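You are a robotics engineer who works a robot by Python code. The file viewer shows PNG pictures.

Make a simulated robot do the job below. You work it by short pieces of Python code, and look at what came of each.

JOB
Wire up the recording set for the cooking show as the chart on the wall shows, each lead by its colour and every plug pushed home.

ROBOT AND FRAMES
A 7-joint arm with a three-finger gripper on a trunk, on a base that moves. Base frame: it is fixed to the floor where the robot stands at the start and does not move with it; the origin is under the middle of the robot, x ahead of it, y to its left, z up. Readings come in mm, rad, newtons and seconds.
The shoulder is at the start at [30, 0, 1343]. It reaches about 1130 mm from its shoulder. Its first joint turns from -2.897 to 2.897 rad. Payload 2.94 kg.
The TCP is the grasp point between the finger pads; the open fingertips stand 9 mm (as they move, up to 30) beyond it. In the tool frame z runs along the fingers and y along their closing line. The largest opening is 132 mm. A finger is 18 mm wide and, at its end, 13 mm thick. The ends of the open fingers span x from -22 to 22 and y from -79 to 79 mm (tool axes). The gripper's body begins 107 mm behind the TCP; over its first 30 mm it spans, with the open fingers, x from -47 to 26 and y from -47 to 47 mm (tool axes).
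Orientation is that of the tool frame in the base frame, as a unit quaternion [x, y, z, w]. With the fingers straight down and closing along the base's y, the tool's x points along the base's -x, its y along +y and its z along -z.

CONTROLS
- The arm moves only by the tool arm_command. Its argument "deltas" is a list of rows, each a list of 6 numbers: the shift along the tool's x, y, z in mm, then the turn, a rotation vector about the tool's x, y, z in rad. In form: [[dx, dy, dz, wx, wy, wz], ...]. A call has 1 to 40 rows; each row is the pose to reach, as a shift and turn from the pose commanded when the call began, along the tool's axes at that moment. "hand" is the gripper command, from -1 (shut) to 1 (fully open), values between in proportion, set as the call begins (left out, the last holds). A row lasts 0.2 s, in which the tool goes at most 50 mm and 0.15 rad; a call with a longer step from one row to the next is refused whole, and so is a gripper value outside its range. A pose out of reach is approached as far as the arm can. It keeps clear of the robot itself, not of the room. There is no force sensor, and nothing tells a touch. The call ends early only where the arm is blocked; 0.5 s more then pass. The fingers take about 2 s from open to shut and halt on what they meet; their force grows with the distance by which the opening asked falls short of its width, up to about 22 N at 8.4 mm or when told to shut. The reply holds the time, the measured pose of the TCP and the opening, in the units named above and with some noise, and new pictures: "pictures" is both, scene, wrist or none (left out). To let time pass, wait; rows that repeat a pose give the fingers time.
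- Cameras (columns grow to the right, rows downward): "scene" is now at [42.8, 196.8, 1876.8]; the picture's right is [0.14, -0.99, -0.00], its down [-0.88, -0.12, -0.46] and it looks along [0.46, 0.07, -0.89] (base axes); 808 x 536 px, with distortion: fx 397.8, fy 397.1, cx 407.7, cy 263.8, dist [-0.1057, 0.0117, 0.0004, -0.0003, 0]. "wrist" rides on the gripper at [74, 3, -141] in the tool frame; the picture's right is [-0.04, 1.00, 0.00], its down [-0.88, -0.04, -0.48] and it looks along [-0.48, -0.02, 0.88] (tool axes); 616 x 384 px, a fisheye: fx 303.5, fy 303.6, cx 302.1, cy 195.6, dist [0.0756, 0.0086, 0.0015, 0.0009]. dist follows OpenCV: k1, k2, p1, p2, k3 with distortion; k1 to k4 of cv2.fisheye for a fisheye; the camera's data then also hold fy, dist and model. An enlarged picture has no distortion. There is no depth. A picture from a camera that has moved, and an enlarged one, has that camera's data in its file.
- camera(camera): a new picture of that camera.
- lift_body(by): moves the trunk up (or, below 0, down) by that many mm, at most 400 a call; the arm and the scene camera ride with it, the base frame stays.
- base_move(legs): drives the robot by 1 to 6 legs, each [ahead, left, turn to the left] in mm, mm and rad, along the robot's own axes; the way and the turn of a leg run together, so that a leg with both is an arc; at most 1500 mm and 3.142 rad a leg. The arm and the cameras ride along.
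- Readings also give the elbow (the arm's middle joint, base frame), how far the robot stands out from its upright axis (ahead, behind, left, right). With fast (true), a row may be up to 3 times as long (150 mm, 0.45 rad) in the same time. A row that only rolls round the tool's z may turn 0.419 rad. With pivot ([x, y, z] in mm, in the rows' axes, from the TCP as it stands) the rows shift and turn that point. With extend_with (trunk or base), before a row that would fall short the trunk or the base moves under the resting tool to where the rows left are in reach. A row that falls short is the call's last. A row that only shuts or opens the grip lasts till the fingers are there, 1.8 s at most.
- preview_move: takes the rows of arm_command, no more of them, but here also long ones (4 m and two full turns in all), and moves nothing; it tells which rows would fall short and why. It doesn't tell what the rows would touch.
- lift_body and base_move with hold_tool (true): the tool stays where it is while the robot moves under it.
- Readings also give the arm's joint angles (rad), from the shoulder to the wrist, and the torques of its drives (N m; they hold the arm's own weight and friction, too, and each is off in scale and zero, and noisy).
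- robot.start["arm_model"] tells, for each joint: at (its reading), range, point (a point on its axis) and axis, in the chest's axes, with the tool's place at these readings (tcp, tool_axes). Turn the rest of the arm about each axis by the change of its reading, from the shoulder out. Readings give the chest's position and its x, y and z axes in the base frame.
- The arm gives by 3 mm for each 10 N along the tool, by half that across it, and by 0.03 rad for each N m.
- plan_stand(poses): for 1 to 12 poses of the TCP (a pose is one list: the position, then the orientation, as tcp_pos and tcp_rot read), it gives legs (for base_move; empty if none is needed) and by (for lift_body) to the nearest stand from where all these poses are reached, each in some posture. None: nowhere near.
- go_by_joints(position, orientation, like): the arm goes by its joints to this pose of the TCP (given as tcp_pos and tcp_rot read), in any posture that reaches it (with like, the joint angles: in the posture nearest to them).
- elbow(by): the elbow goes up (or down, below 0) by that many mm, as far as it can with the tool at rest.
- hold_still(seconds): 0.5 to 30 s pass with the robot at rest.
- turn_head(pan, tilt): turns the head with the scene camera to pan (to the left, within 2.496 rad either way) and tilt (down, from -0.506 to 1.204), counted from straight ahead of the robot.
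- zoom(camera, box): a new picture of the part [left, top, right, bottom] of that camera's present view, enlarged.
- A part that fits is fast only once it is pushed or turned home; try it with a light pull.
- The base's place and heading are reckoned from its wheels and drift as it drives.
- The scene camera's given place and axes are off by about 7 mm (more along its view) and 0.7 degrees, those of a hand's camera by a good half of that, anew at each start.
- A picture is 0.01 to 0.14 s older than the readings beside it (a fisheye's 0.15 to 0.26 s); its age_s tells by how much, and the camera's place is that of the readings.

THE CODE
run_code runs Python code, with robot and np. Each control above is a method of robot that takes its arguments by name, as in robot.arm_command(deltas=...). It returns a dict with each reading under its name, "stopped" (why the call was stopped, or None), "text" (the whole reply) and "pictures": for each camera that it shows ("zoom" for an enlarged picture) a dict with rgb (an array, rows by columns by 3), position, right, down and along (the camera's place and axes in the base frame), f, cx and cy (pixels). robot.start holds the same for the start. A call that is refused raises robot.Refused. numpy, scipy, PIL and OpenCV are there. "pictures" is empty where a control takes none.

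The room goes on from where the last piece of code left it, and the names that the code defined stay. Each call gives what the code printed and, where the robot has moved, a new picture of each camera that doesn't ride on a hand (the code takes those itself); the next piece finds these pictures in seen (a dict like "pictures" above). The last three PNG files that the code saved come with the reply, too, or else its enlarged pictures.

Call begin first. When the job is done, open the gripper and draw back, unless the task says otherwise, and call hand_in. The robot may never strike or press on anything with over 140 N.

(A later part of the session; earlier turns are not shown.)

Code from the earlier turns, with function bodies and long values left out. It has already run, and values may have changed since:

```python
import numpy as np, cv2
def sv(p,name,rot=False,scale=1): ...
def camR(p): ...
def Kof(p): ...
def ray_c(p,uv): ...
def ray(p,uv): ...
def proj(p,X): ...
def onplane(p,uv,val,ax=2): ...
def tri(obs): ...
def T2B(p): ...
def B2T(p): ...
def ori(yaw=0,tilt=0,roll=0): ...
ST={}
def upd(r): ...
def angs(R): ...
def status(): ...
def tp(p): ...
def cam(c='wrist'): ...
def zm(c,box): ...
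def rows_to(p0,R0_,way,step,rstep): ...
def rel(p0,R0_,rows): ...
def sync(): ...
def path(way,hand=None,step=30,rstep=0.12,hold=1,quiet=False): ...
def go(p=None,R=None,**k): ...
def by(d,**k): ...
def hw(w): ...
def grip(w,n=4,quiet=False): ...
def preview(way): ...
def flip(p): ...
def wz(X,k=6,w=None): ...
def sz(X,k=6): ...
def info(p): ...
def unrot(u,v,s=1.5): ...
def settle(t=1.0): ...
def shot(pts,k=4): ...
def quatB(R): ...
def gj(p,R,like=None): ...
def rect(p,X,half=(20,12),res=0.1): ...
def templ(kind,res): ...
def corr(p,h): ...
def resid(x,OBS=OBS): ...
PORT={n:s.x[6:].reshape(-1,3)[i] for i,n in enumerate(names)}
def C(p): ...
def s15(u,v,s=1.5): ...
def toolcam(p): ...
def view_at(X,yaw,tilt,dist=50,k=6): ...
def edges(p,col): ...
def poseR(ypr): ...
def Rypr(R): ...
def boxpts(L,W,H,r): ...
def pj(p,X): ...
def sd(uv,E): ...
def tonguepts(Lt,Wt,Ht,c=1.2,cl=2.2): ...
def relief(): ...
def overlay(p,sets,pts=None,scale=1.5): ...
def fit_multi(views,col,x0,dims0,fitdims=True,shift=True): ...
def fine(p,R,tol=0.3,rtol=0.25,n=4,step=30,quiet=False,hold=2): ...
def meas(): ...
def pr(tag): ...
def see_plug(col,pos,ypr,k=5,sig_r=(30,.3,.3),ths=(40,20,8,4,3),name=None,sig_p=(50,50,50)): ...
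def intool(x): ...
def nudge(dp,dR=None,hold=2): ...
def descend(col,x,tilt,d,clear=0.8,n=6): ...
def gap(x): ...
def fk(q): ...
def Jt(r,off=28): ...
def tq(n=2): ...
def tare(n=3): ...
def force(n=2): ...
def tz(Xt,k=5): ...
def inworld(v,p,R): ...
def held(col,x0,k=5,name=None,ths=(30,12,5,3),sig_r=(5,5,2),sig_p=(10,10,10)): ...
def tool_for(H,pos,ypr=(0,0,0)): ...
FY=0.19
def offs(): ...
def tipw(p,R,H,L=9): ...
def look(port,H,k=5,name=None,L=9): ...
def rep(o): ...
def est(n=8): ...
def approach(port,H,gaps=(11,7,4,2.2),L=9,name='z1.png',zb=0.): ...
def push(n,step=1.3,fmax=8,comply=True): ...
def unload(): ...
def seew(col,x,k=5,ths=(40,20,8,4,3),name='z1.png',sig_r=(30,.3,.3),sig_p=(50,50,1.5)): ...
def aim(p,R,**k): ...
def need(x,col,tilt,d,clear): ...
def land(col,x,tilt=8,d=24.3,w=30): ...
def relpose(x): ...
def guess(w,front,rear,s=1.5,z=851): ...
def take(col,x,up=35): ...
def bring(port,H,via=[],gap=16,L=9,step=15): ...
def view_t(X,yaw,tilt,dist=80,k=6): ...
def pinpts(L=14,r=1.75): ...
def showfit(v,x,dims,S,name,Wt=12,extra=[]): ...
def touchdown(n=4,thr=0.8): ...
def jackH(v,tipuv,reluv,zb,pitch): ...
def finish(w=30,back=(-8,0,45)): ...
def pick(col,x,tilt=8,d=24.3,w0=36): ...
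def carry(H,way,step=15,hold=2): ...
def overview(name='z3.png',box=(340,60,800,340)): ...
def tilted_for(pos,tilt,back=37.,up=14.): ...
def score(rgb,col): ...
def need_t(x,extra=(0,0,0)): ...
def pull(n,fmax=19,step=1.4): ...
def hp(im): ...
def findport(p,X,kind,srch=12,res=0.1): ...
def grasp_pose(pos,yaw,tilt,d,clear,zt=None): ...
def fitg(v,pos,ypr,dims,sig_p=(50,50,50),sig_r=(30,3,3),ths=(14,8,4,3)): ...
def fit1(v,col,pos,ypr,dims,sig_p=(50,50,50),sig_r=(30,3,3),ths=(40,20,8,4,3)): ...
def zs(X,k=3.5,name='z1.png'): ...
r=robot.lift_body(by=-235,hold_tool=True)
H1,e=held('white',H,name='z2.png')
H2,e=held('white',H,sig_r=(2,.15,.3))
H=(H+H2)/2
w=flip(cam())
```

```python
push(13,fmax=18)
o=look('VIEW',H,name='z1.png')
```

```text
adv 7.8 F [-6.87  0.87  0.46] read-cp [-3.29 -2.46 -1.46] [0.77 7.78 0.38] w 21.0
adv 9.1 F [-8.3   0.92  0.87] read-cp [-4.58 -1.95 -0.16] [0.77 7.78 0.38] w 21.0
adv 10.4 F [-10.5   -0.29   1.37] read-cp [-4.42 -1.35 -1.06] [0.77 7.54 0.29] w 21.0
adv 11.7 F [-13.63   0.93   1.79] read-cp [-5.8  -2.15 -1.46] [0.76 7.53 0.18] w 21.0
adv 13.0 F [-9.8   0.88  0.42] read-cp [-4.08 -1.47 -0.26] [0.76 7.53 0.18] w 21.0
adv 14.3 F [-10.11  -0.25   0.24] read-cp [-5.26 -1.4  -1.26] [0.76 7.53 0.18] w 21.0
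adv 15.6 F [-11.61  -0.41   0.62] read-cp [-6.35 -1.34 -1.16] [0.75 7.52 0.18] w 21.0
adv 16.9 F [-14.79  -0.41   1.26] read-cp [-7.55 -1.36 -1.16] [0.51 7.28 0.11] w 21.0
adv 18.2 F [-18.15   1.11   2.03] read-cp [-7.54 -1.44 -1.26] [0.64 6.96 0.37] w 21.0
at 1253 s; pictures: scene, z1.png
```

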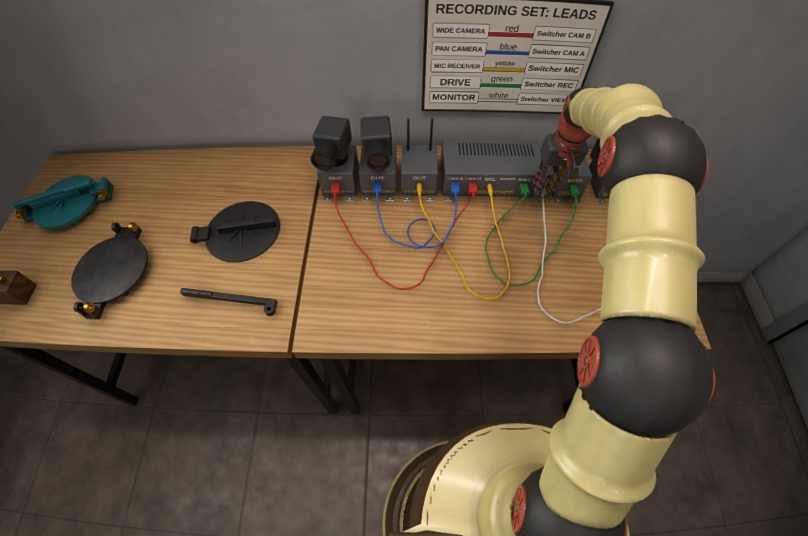

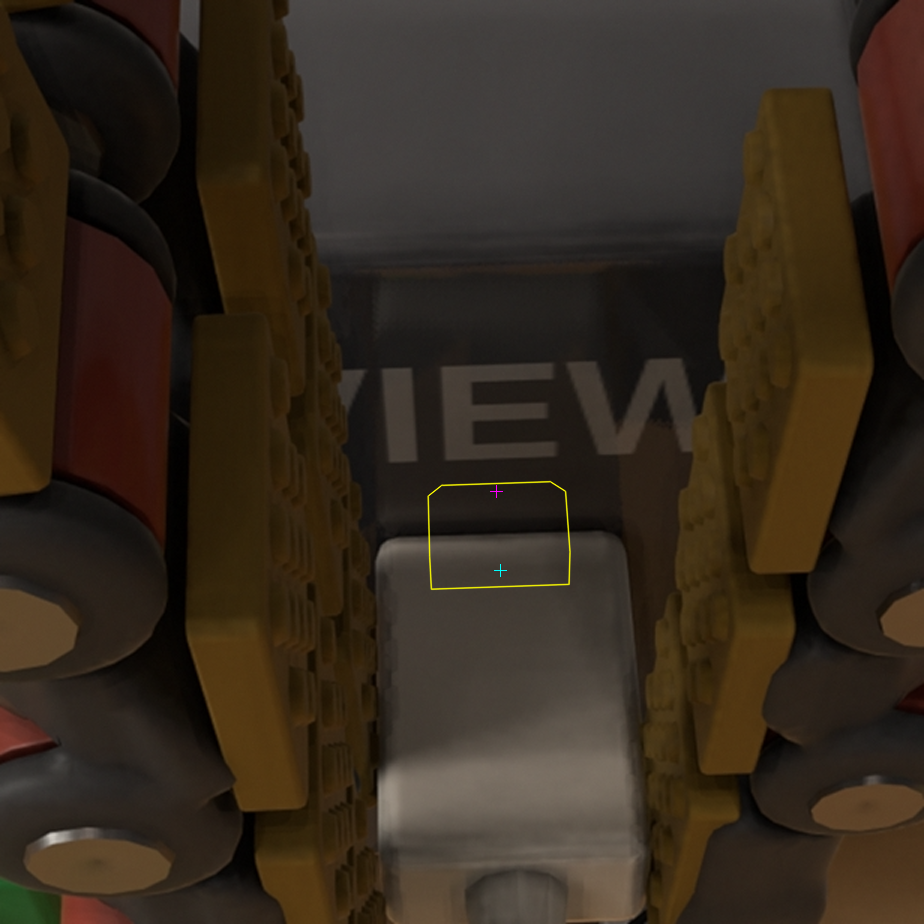

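```python
finish(28)
go(np.array([770,-160,975.]),ori(-40,10),hand=hw(60),step=15,hold=2); settle(.5)
sv(wz(PORT['VIEW']+[-10,0,0],6),'z1.png')
w=flip(cam()); sv(w,'w.png',scale=1.5); wA=w
sv(sz(PORT['MON']+[40,0,70],3.5),'z2.png')
```

```text
unloaded [2.38 0.75 1.95] adv 12.0
light pull [ 5.07 -1.84 -2.06] after 2.0 mm
unloaded [-0.82  0.81 -0.97] adv 11.7
p [ 828.19 -201.99  960.1 ] yaw,tilt,roll [0.64 7.98 0.14] w 28.5 q [0.232, 0.511, 0.538, 1.033, 0.051, 0.92, -0.276] stop None t 1269.4
p [ 770.17 -161.96  974.1 ] yaw,tilt,roll [-40.27   9.52  -0.23] w 60.4 q [0.143, 0.307, 0.623, 1.232, -0.122, 0.836, 0.634] stop None t 1271.9
at 1272 s; pictures: scene, z1.png, w.png, z2.png
```

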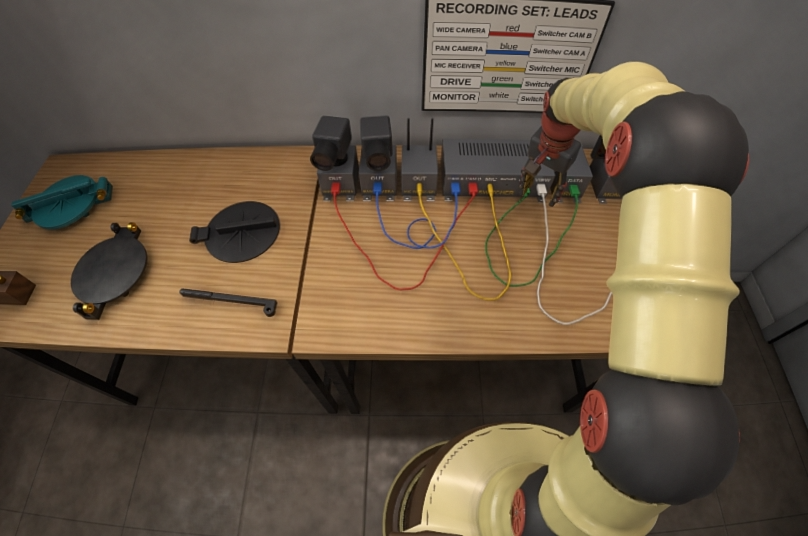

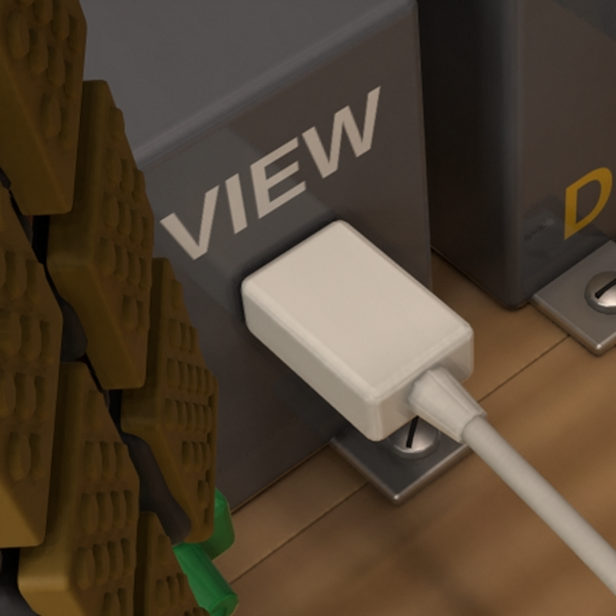

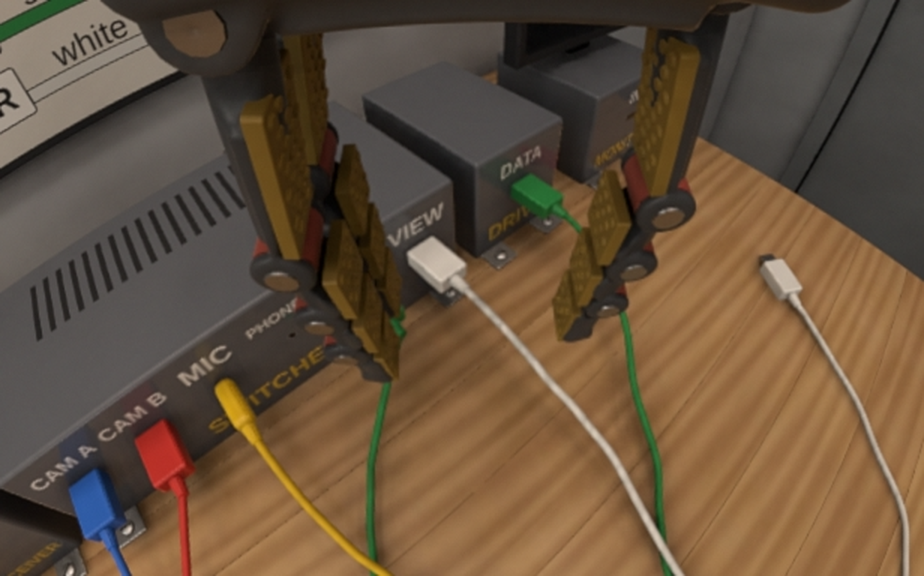

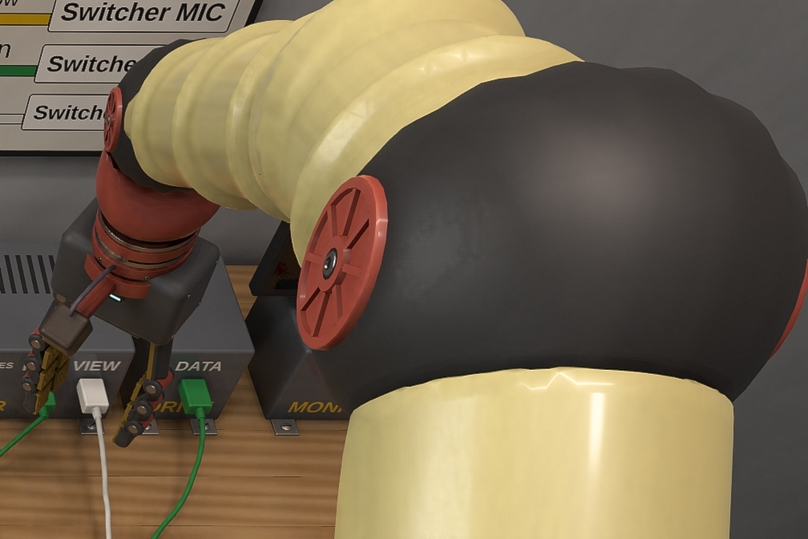

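```python
qA=C(wA); print(onplane(qA,s15(770,261),851),onplane(qA,s15(792,292),851))
go(np.array([700,-390,1000.]),ori(0,25),hand=hw(60),step=20,hold=2); settle(.5)
w=flip(cam()); sv(w,'w.png',scale=1.5); wB=w
```

```text
[ 697.45 -414.76  851.  ] [ 670.16 -398.96  851.  ]
p [ 696.56 -390.03 1000.7 ] yaw,tilt,roll [-0.4  24.61 -0.  ] w 60.4 q [0.625, 0.157, 0.73, 1.309, 0.426, 0.628, -0.927] stop None t 1275.5
at 1276 s; pictures: scene, w.png
```

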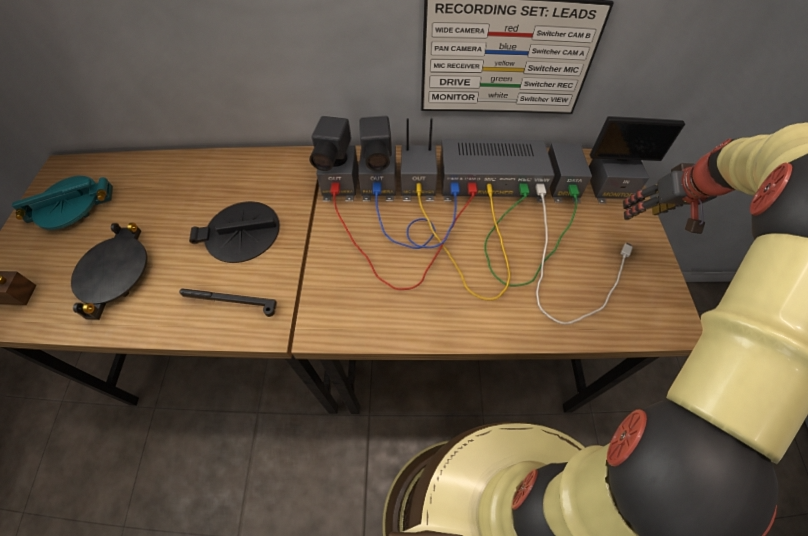

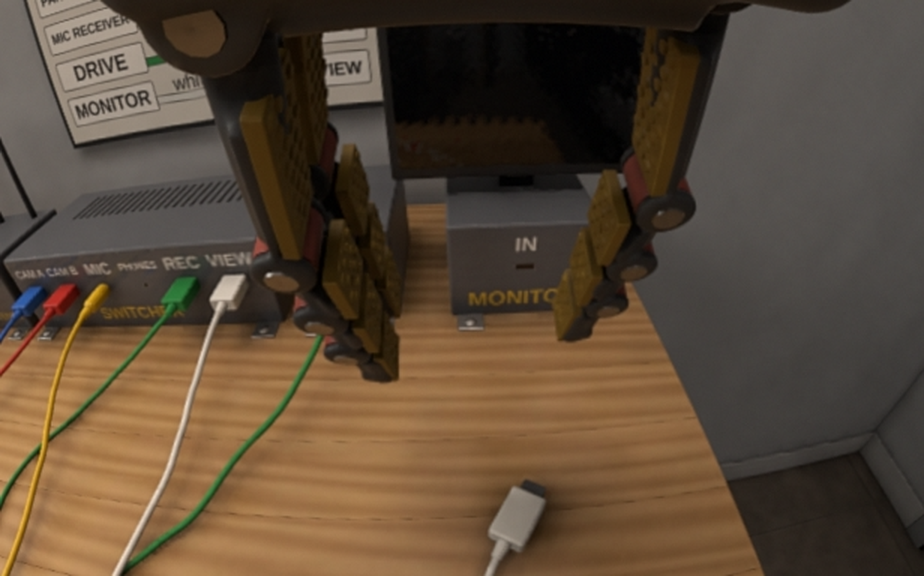

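```python
qB=C(wB)
print(type(qA), (qA.keys() if isinstance(qA,dict) else None))
def tri2(obs):
    A=np.zeros((3,3)); b=np.zeros(3)
    for q,uv in obs:
        a=np.array(onplane(q,uv,900.)); c=np.array(onplane(q,uv,950.)); dd=(a-c)/np.linalg.norm(a-c); M=np.eye(3)-np.outer(dd,dd); A+=M; b+=M@a
    return np.linalg.solve(A,b)
print('screen corner',tri2([(qA,s15(517,67)),(qB,s15(393,180))]))
sv(sz(PORT['MON']+[40,0,70],4.5),'z2.png')
print(onplane(qB,s15(531,488),851),onplane(qB,s15(507,540),851))
pp,RR=grasp_pose(np.array([697,-414,845.]),-30,8,24.3,35); print(pp)
go(np.array([pp[0],pp[1],950.]),RR,hand=hw(55),step=15,hold=3); settle(.5)
w=flip(cam()); sv(w,'w.png',scale=1.5)
```

```text
<class 'dict'> dict_keys(['position', 'right', 'down', 'along', 'f', 'cx', 'cy', 'fy', 'dist', 'model', 'age_s', 'rgb'])
screen corner [ 911.86 -336.76  945.19]
[ 699.97 -421.09  851.  ] [ 669.87 -404.51  851.  ]
[ 672.22 -399.69  907.76]
p [ 671.41 -399.81  950.3 ] yaw,tilt,roll [-30.02   7.67  -0.08] w 55.1 q [0.564, 0.326, 0.628, 1.258, 0.005, 0.791, -0.045] stop None t 1278.8
at 1279 s; pictures: scene, z2.png, w.png
```

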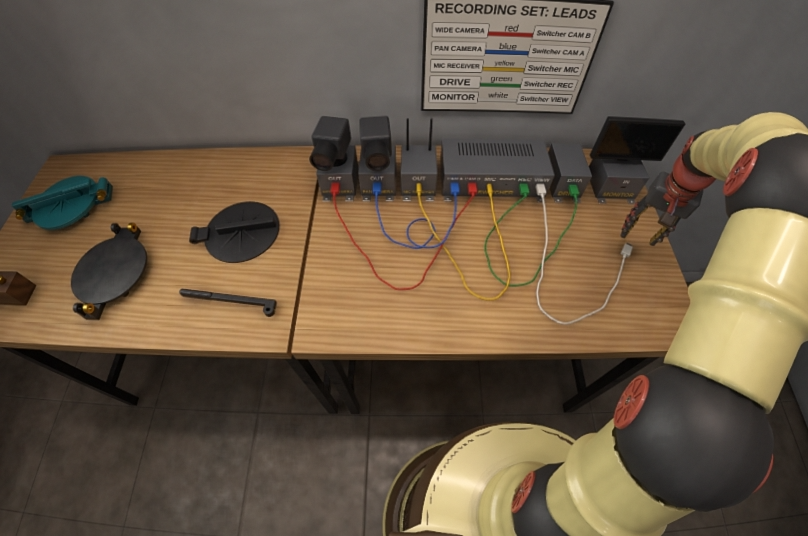

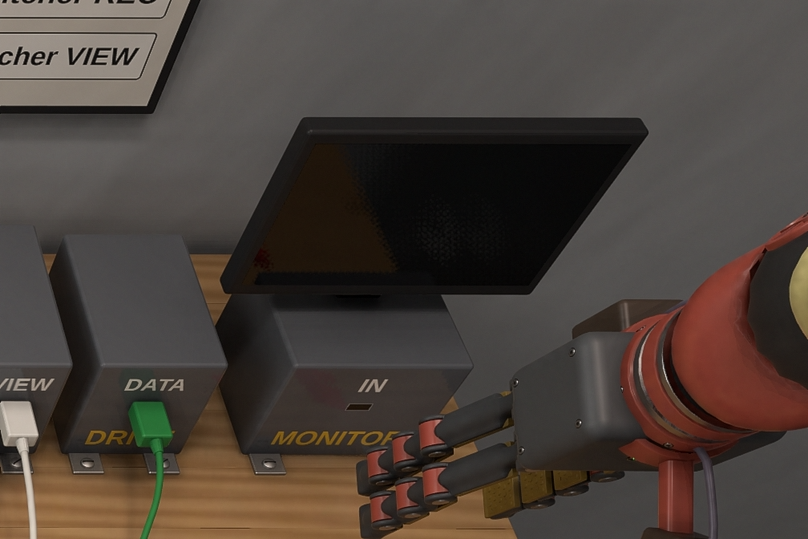

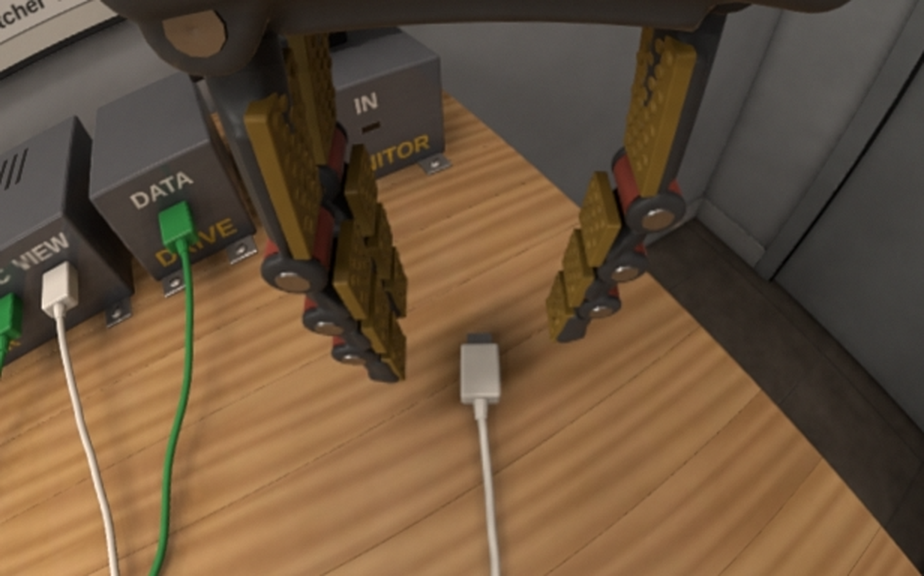

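```python
x=guess(w,(479,345),(480,398)); print(x)
x,e=seew('white',x); print(x,e)
sv(sz(ST['p']+[0,0,140],6),'z2.png')
```

```text
[ 694.9  -418.69  845.    -32.15    0.      0.  ]
[ 697.53 -419.96  844.27  -31.92   -0.06    0.  ] 0.47196470140554775
at 1279 s; pictures: z1.png, z2.png
```

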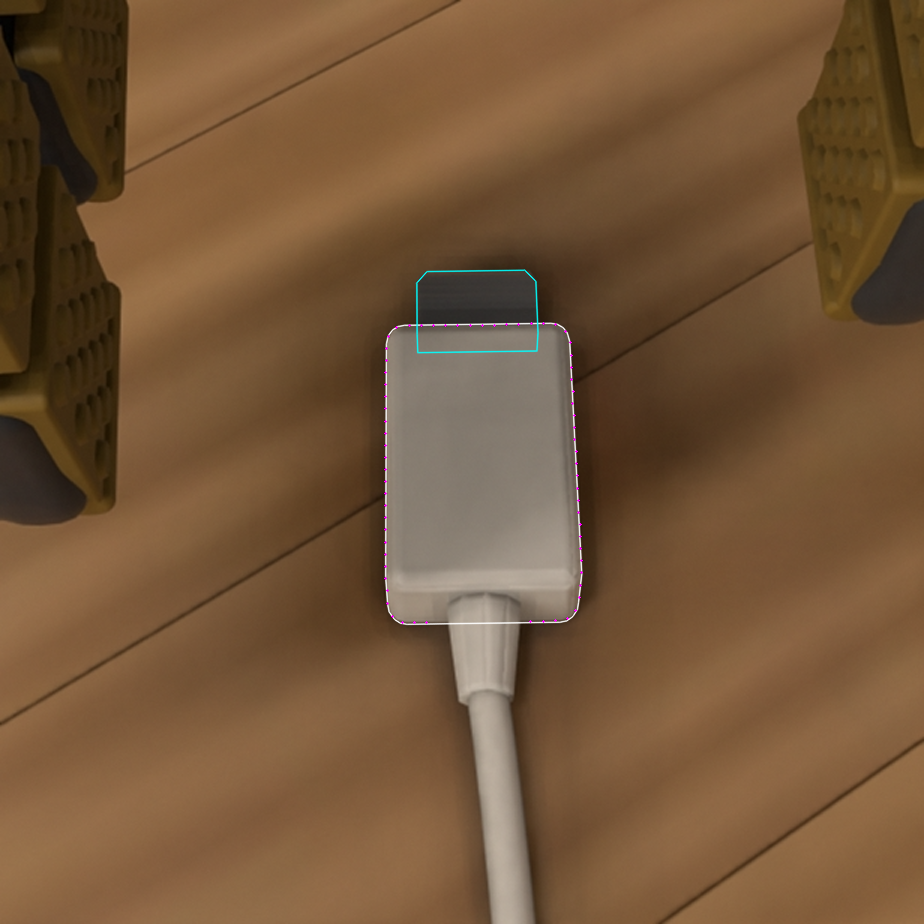

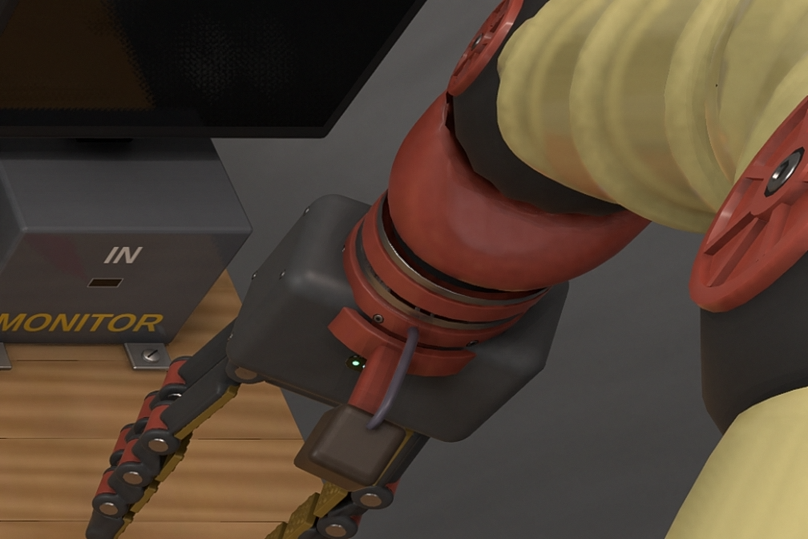

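```python
ST['rev']=False
x=pick('white',x); print(x)
H=take('white',x); status()
```

```text
p [ 673.98 -407.73  906.5 ] yaw,tilt,roll [-31.9    7.96  -0.25] w 36.5 q [0.567, 0.379, 0.654, 1.244, -0.002, 0.719, -0.012] stop None t 1280.6
[ 698.6  -419.73  845.36  -31.95   -0.12   -0.01] 0.3945550462399771
 need [  0.72  -0.08 -14.39] e 0.43 yaw -31.9 [-31.85   8.05  -0.26]
 need [-0.14 -0.24 -5.14] e 0.45 yaw -31.9 [-31.87   7.95  -0.1 ]
 need [-0.04 -0.34 -2.2 ] F [ 0.07 -0.07 -0.07]
 need [-0.08 -0.36 -0.79] F [ 0.16  0.   -0.15]
 need [-0.82  0.47  0.38] F [ 0.47 -0.76  3.05]
[ 698.09 -420.55  844.99  -31.85   -0.37   -0.01]
before [ 23.78   0.56 -30.86  -0.02  -8.26   0.21]
p [ 673.72 -403.79  908.4 ] yaw,tilt,roll [-31.89   7.81  -0.05] w 21.4 q [0.565, 0.38, 0.649, 1.244, 0.0, 0.726, -0.01] stop None t 1292.5
free fit [ 25.52  -1.05 -31.88  -1.31  -5.54  -1.9 ] 0.9624065648382687
tied fit [ 24.64  -0.78 -30.86  -0.68  -8.25   0.11] 1.1085250921181087
p [ 673.69 -403.89  908.4 ] yaw,tilt,roll [-31.89   7.81  -0.05] w 21.4 q [0.565, 0.38, 0.649, 1.244, 0.0, 0.724, -0.01] stop None t 1293.0
at 1293 s; pictures: scene, z1.png, z2.png
```

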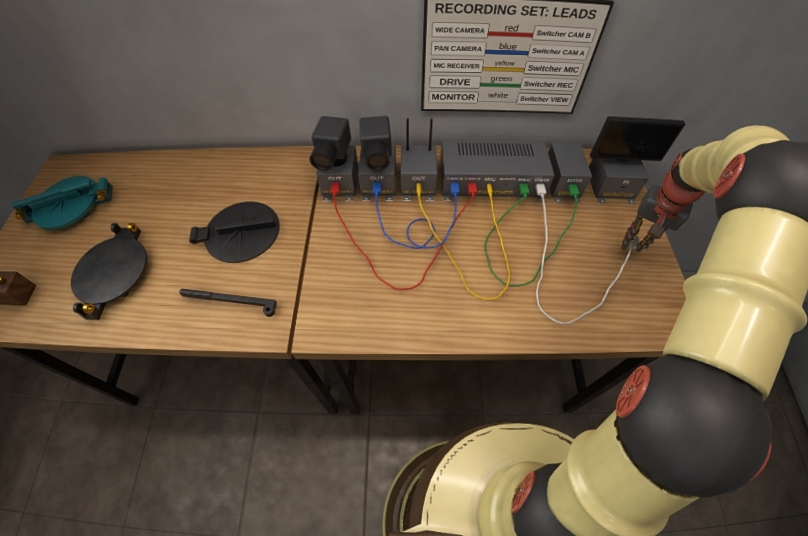

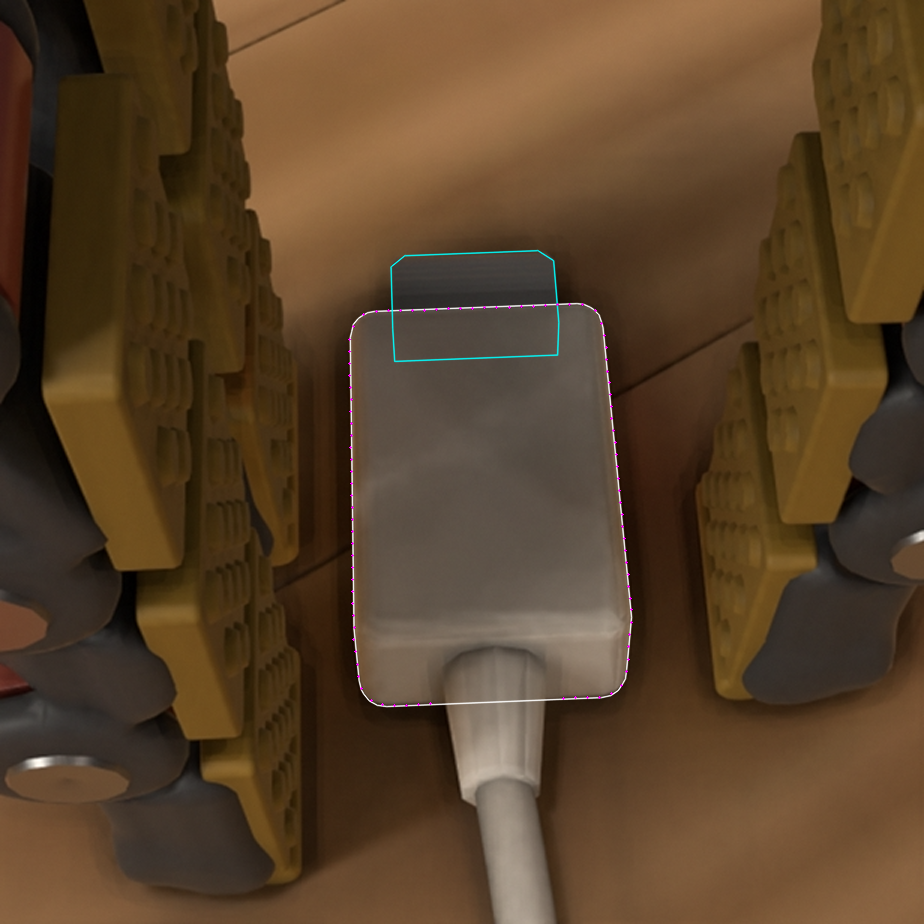

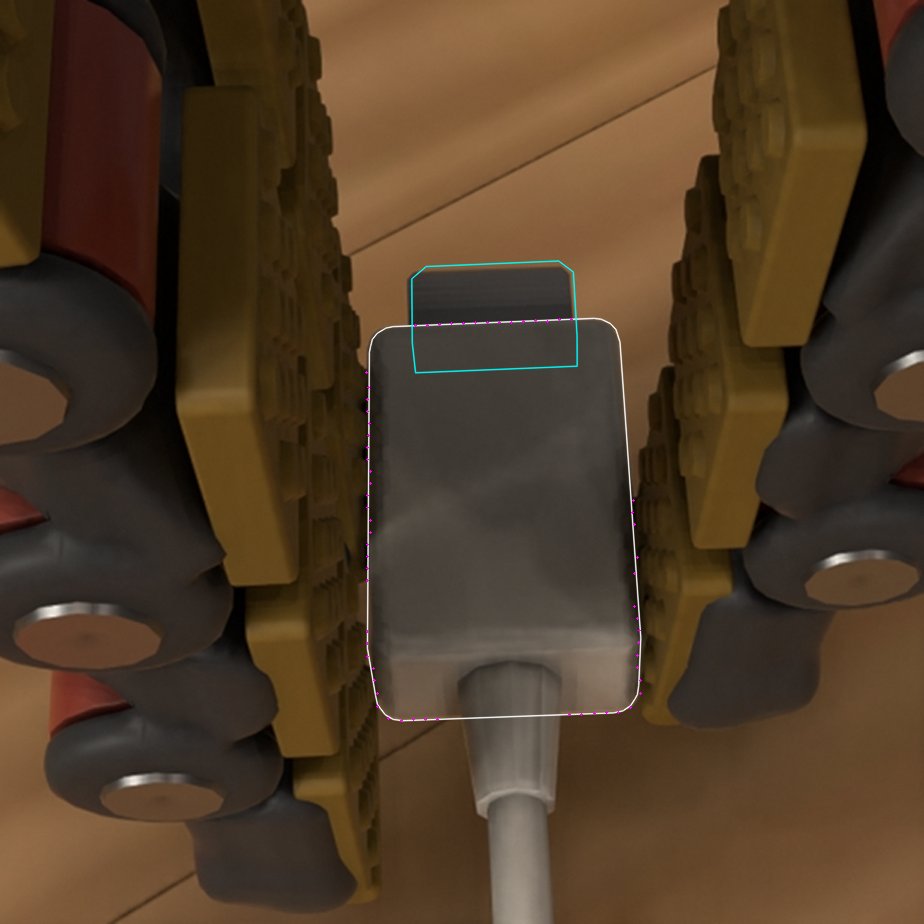

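```python
H2,e=held('white',H,sig_r=(2,.15,.3),name='z2.png'); print(H2,e); H=(H+H2)/2
bring('MON',H,via=[(np.array([740,-430,900.]),(-10,0,0)),(np.array([800,-436.2,892.]),(FY,0,0))],step=10)
sv(sz(PORT['MON']+[0,0,90],4.5),'z3.png')
```

```text
[ 24.62  -0.82 -30.8   -0.76  -8.23   0.03] 1.1195243895090974
p [ 811.99 -437.11  914.4 ] yaw,tilt,roll [ 0.63  8.76 -0.07] w 21.4 q [0.534, 0.789, 0.412, 0.815, 0.096, 0.993, -0.597] stop None t 1297.0
rot err [-0.21  0.5   0.2 ] [14.9   0.5   2.08] 0.9653871655464172
at 1299 s; pictures: scene, z2.png, z1.png, z3.png
```

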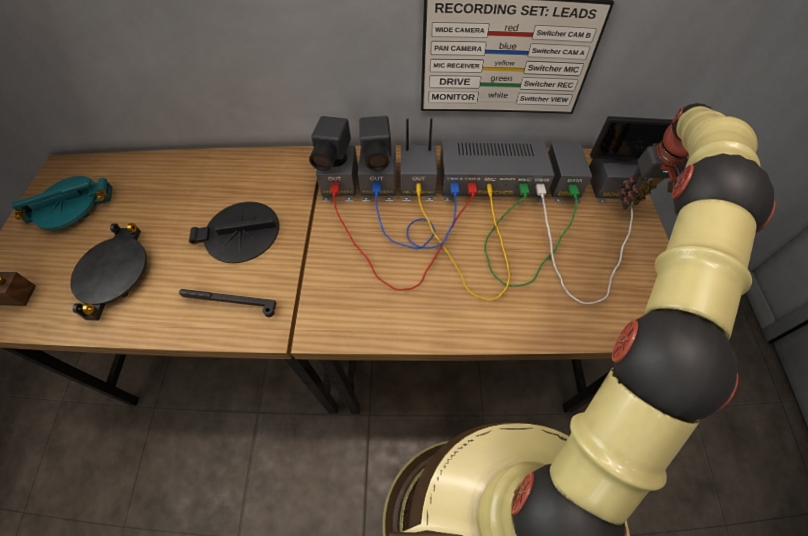

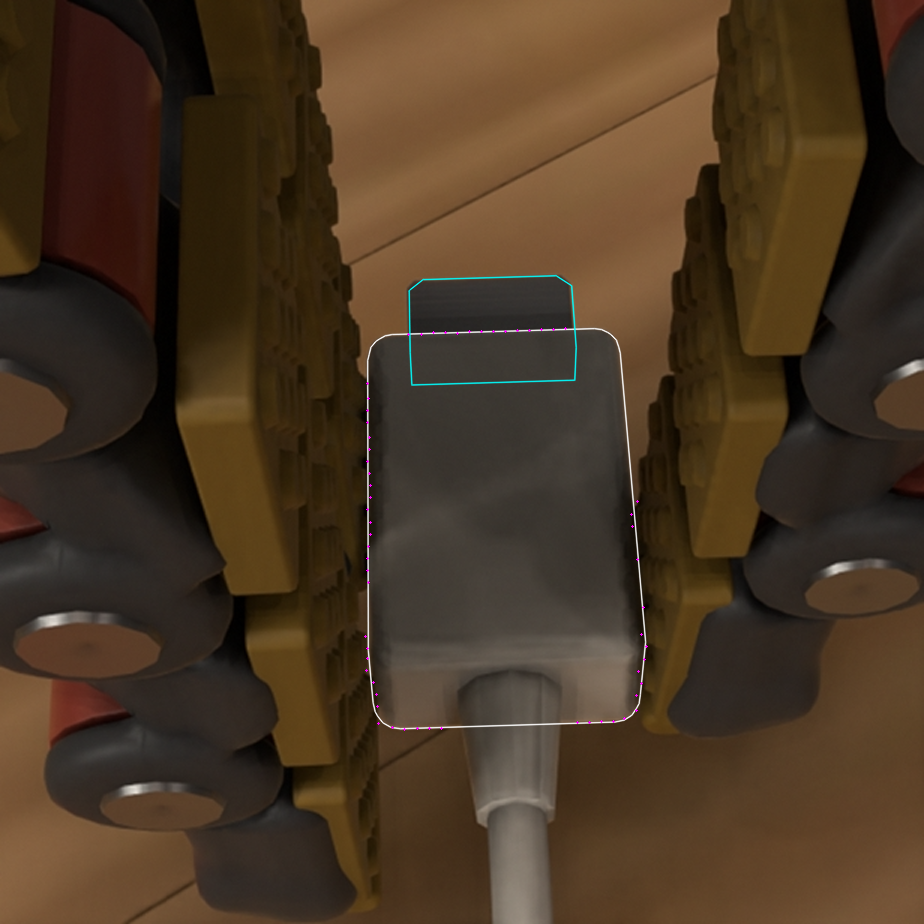

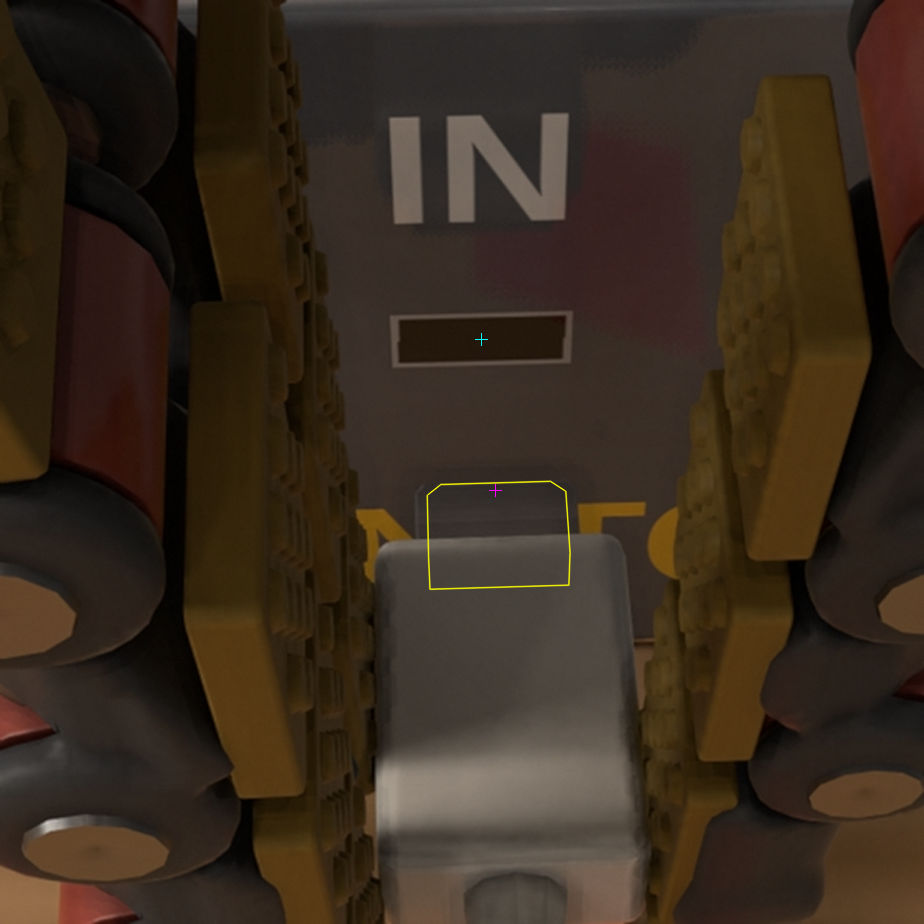

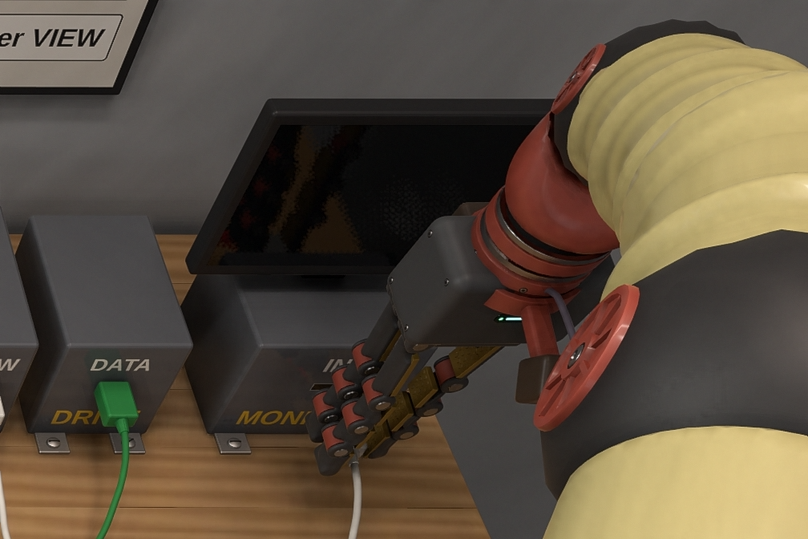

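```python
tare(3); tA=ST['t0'].copy()
approach('MON',H,gaps=(12,9.5,7,4.5,2.5),zb=-0.25,name='z2.png')
tB=ST['t0'].copy(); ST['t0']=tA; Fd=force(2); print('force since 16 mm',Fd); ST['t0']=tB
if np.linalg.norm(Fd)<3:
    ST['u0']=ST['cp'][0]; ST['F']=np.zeros(3); push(5,fmax=6)
o=look('MON',H,name='z1.png')
sv(sz(PORT['MON']+[0,0,90],4.5),'z3.png')
```

```text
gap,left,up [11.79 -0.02  1.2 ] s 0.96 [ 0.79  8.14 -0.31]
gap,left,up [ 9.31  0.14 -1.11] s 0.94 [ 0.83  8.15 -0.38]
gap,left,up [6.88 0.22 0.31] s 0.93 [ 0.81  8.13 -0.4 ]
gap,left,up [4.63 0.35 0.71] s -0.97 [ 0.77  8.13 -0.35]
gap,left,up [2.38 0.69 0.02] s -0.97 [ 0.73  8.17 -0.31]
 fix [ 2.51 -0.24 -0.22] s -0.97
force since 16 mm [ 0.11 -0.03 -0.78]
adv 1.3 F [ 0.02  0.06 -0.19] read-cp [-1.34 -2.33 -0.48] [ 0.84  8.15 -0.36] w 21.4
adv 2.6 F [-0.18  0.04 -0.25] read-cp [-1.34 -1.49 -1.28] [ 0.84  8.15 -0.36] w 21.4
adv 3.9 F [-0.85  0.25  0.71] read-cp [-2.63 -2.41 -0.68] [ 0.84  8.15 -0.36] w 21.4
adv 5.2 F [-2.5  -0.31  0.24] read-cp [-1.39 -2.96 -0.18] [ 1.18  7.81 -0.34] w 21.4
adv 6.5 F [-3.37  0.02  0.07] read-cp [-2.4  -3.02 -0.18] [ 1.19  7.82 -0.23] w 21.4
at 1315 s; pictures: scene, z2.png, z1.png, z3.png
```

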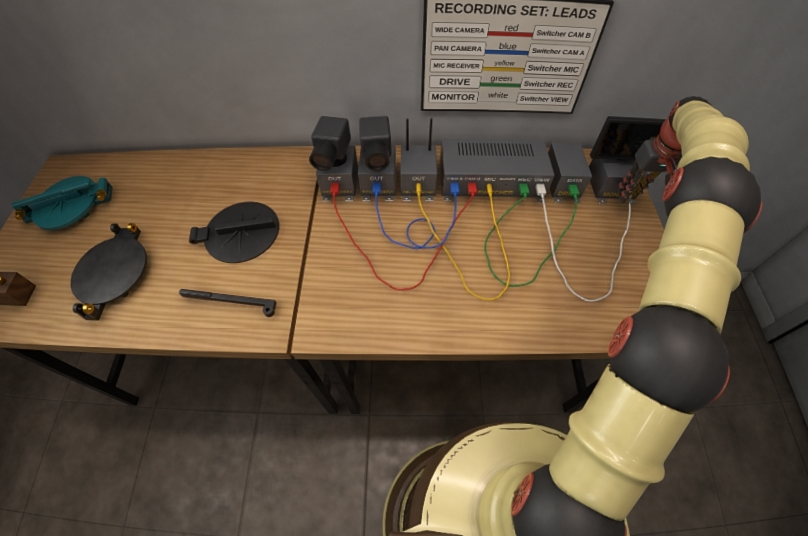

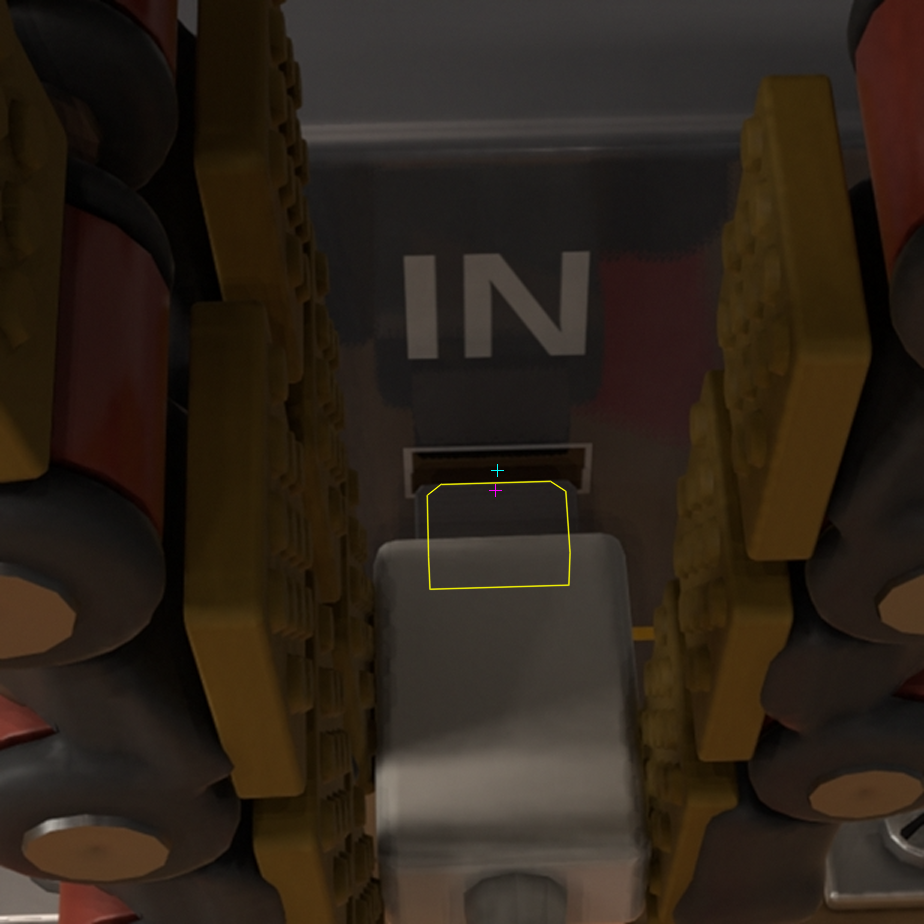

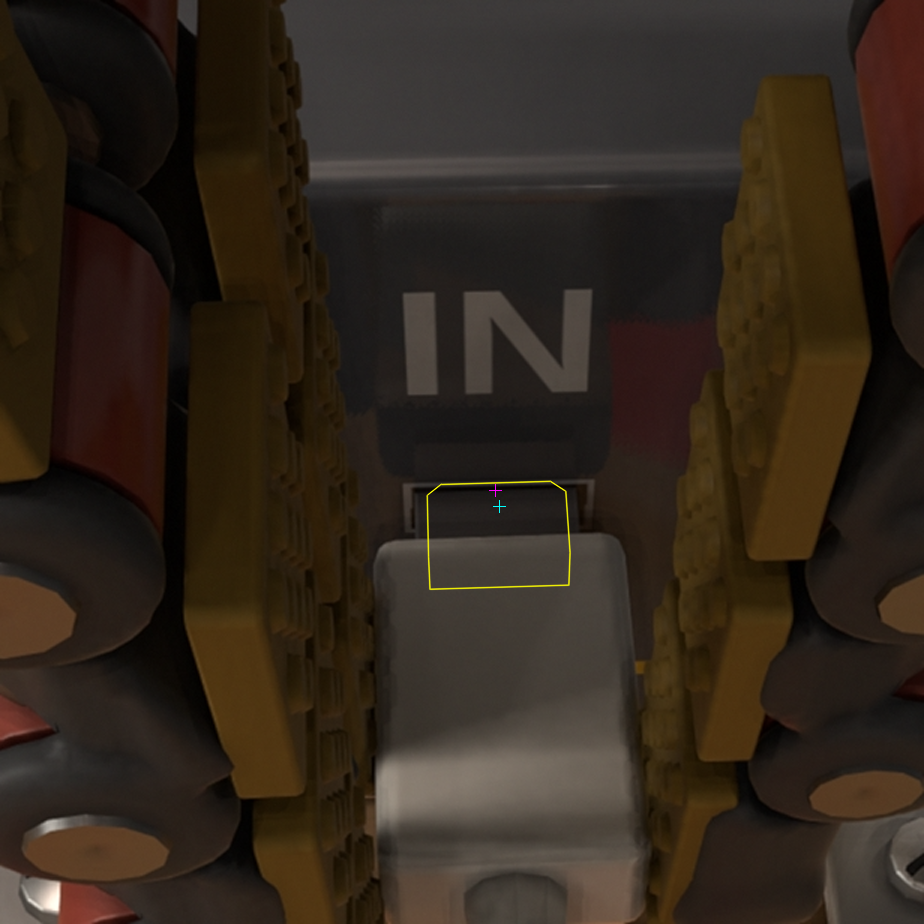

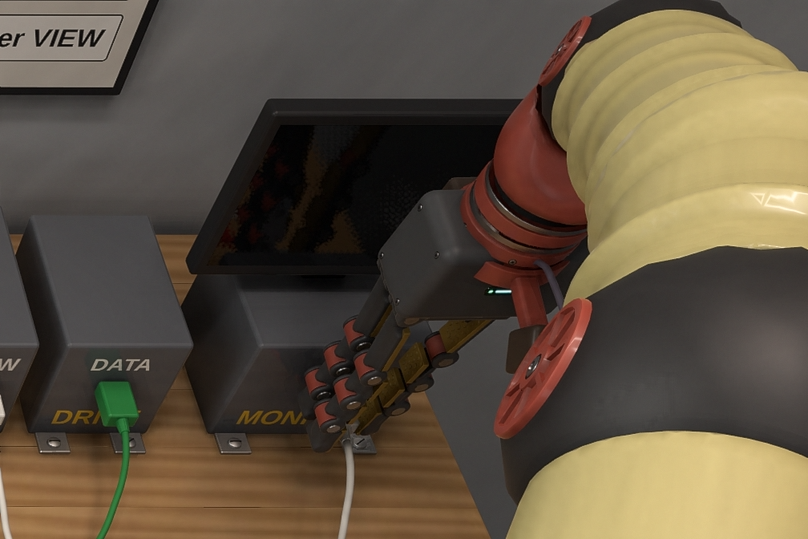

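```python
push(13,fmax=18)
o=look('MON',H,name='z1.png')
```

```text
adv 7.8 F [-5.61 -0.89  0.33] read-cp [-3.4  -2.58 -0.28] [ 1.06  7.68 -0.44] w 21.4
adv 9.1 F [-7.79  0.82  0.93] read-cp [-3.54 -1.5  -0.88] [ 1.19  7.71 -0.22] w 21.4
adv 10.4 F [-9.69  1.46  1.45] read-cp [-4.33 -2.94 -0.58] [ 1.08  7.6  -0.2 ] w 21.4
adv 11.7 F [-11.87   1.74   3.35] read-cp [-5.04 -3.99 -0.38] [ 1.19  7.48 -0.19] w 21.4
adv 13.0 F [-13.32   0.26   1.97] read-cp [-5.81 -3.9  -0.78] [ 1.07  7.36 -0.28] w 21.4
adv 14.3 F [-9.11 -0.03  1.33] read-cp [-4.43 -1.92 -0.08] [ 1.06  7.46 -0.41] w 21.4
adv 15.6 F [-10.13   1.41   3.13] read-cp [-4.52 -1.98 -0.58] [ 1.18  7.58 -0.32] w 21.4
adv 16.9 F [-12.34   0.62   1.63] read-cp [-5.7  -1.91 -0.95] [ 1.07  7.36 -0.28] w 21.4
adv 18.2 F [-17.88   1.57   1.42] read-cp [-6.78 -1.85 -0.85] [ 0.97  7.14 -0.14] w 21.4
adv 19.5 F [-19.96   1.6    1.86] read-cp [-7.87 -1.79 -1.05] [ 0.96  7.02 -0.24] w 21.4
at 1327 s; pictures: scene, z1.png
```

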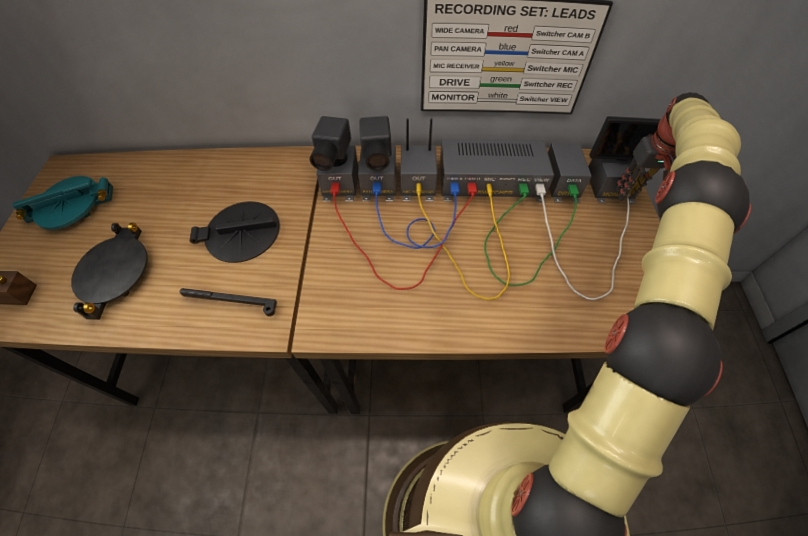

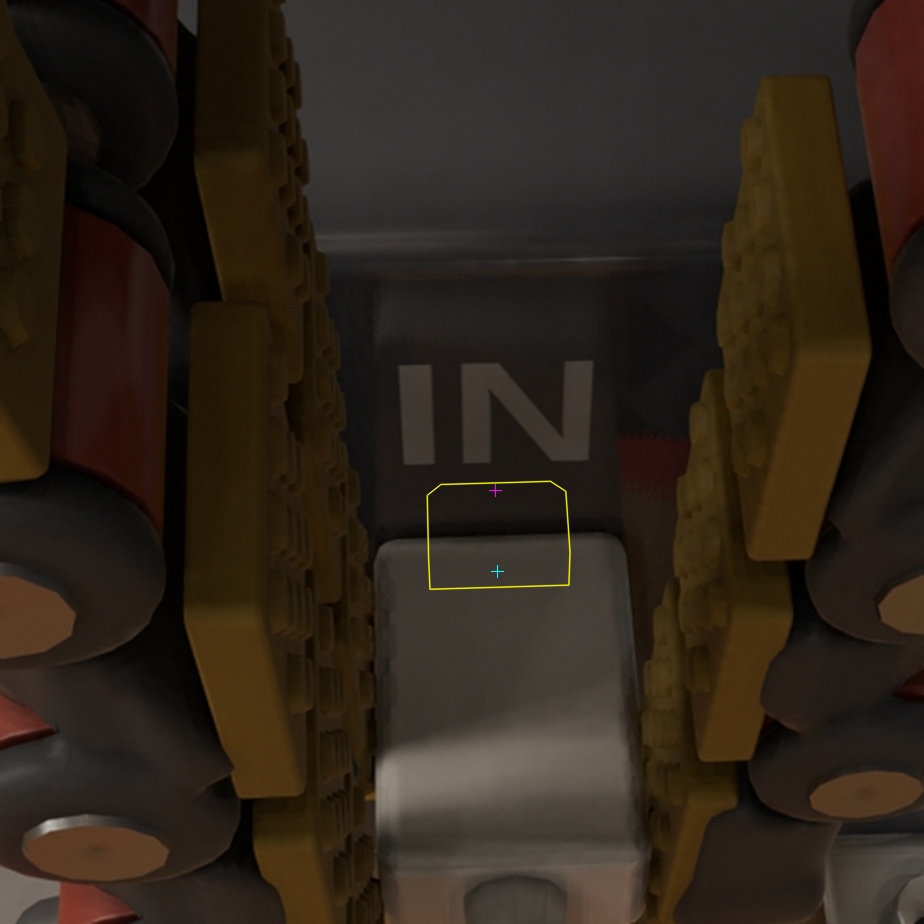

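```python
finish(30,back=(-15,0,45))
from PIL import Image
def rgbof(v): return v['rgb'] if isinstance(v,dict) else np.asarray(v)
shots={}
for k in ['MON','DATA','VIEW','REC']:
    v=PORT[k][1]
    go(np.array([765,v+75,975.]),ori(-48,10),hand=hw(90),step=20,hold=2); settle(.4)
    shots[k]=rgbof(wz(PORT[k]+[-10,0,0],6))
Image.fromarray(np.vstack([np.hstack([shots['MON'],shots['DATA']]),np.hstack([shots['VIEW'],shots['REC']])])).save('z1.png')
```

```text
unloaded [-1.67 -0.08 -0.29] adv 11.7
light pull [ 8.11 -0.82 -1.33] after 2.0 mm
unloaded [-0.57  0.69  0.17] adv 12.6
p [ 822.2  -435.34  960.1 ] yaw,tilt,roll [ 1.2   8.06 -0.14] w 30.5 q [0.522, 0.803, 0.347, 0.771, 0.079, 1.093, -0.578] stop None t 1337.0
p [ 764.5  -361.81  976.1 ] yaw,tilt,roll [-47.96   9.76  -0.35] w 90.4 q [0.424, 0.471, 0.511, 1.094, -0.094, 0.908, 0.464] stop None t 1339.4
Traceback (most recent call last):
  File "code130", line 7, in <module>
    go(np.array([765,v+75,975.]),ori(-48,10),hand=hw(90),step=20,hold=2); settle(.4)
                                                                          ~~~~~~^^^^
  File "code11", line 2, in settle
    def settle(t=1.0): return upd(robot.hold_still(seconds=t))
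                                  ~~~~~~~~~~~~~~~~^^^^^^^^^^^
Refused: 0.4 is not a number from 0.5 to 30
at 1339 s; pictures: scene
```

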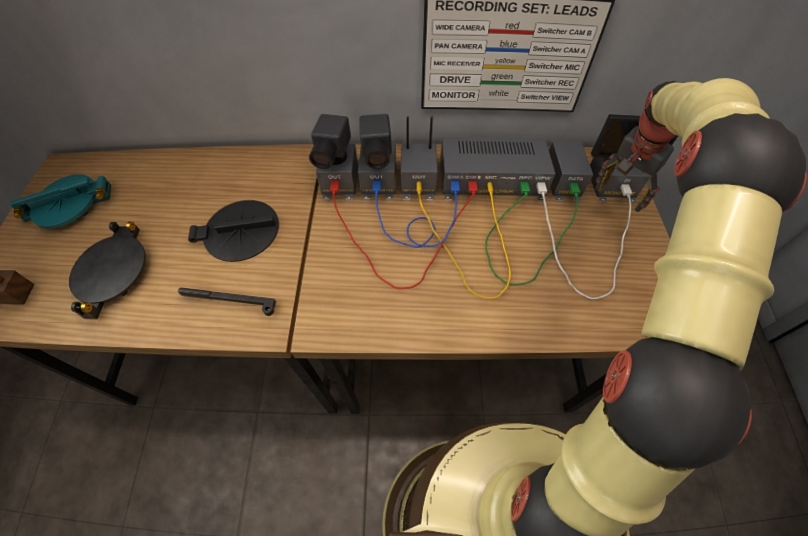

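```python
shots={}; views={}
for k in ['MON','DATA','VIEW','REC']:
    v=PORT[k][1]
    go(np.array([765,v+75,975.]),ori(-48,10),hand=hw(90),step=20,hold=2); settle(.5)
    views[k]=wz(PORT[k]+[-10,0,0],6); shots[k]=rgbof(views[k])
Image.fromarray(np.vstack([np.hstack([shots['MON'],shots['DATA']]),np.hstack([shots['VIEW'],shots['REC']])])).save('z1.png')
```

```text
p [ 764.4  -361.79  976.  ] yaw,tilt,roll [-47.96   9.76  -0.35] w 90.4 q [0.424, 0.471, 0.511, 1.094, -0.093, 0.908, 0.464] stop None t 1340.0
p [ 764.65 -217.04  973.  ] yaw,tilt,roll [-47.96   9.76  -0.35] w 90.4 q [0.22, 0.344, 0.572, 1.232, -0.138, 0.855, 0.7] stop None t 1343.2
p [ 766.14 -128.74  973.4 ] yaw,tilt,roll [-47.97   9.8   -0.46] w 90.4 q [0.082, 0.305, 0.588, 1.274, -0.162, 0.855, 0.853] stop None t 1345.4
p [764.55 -83.78 973.1 ] yaw,tilt,roll [-47.97   9.8   -0.46] w 90.4 q [0.012, 0.3, 0.592, 1.281, -0.173, 0.86, 0.929] stop None t 1347.7
at 1348 s; pictures: scene, z1.png
```

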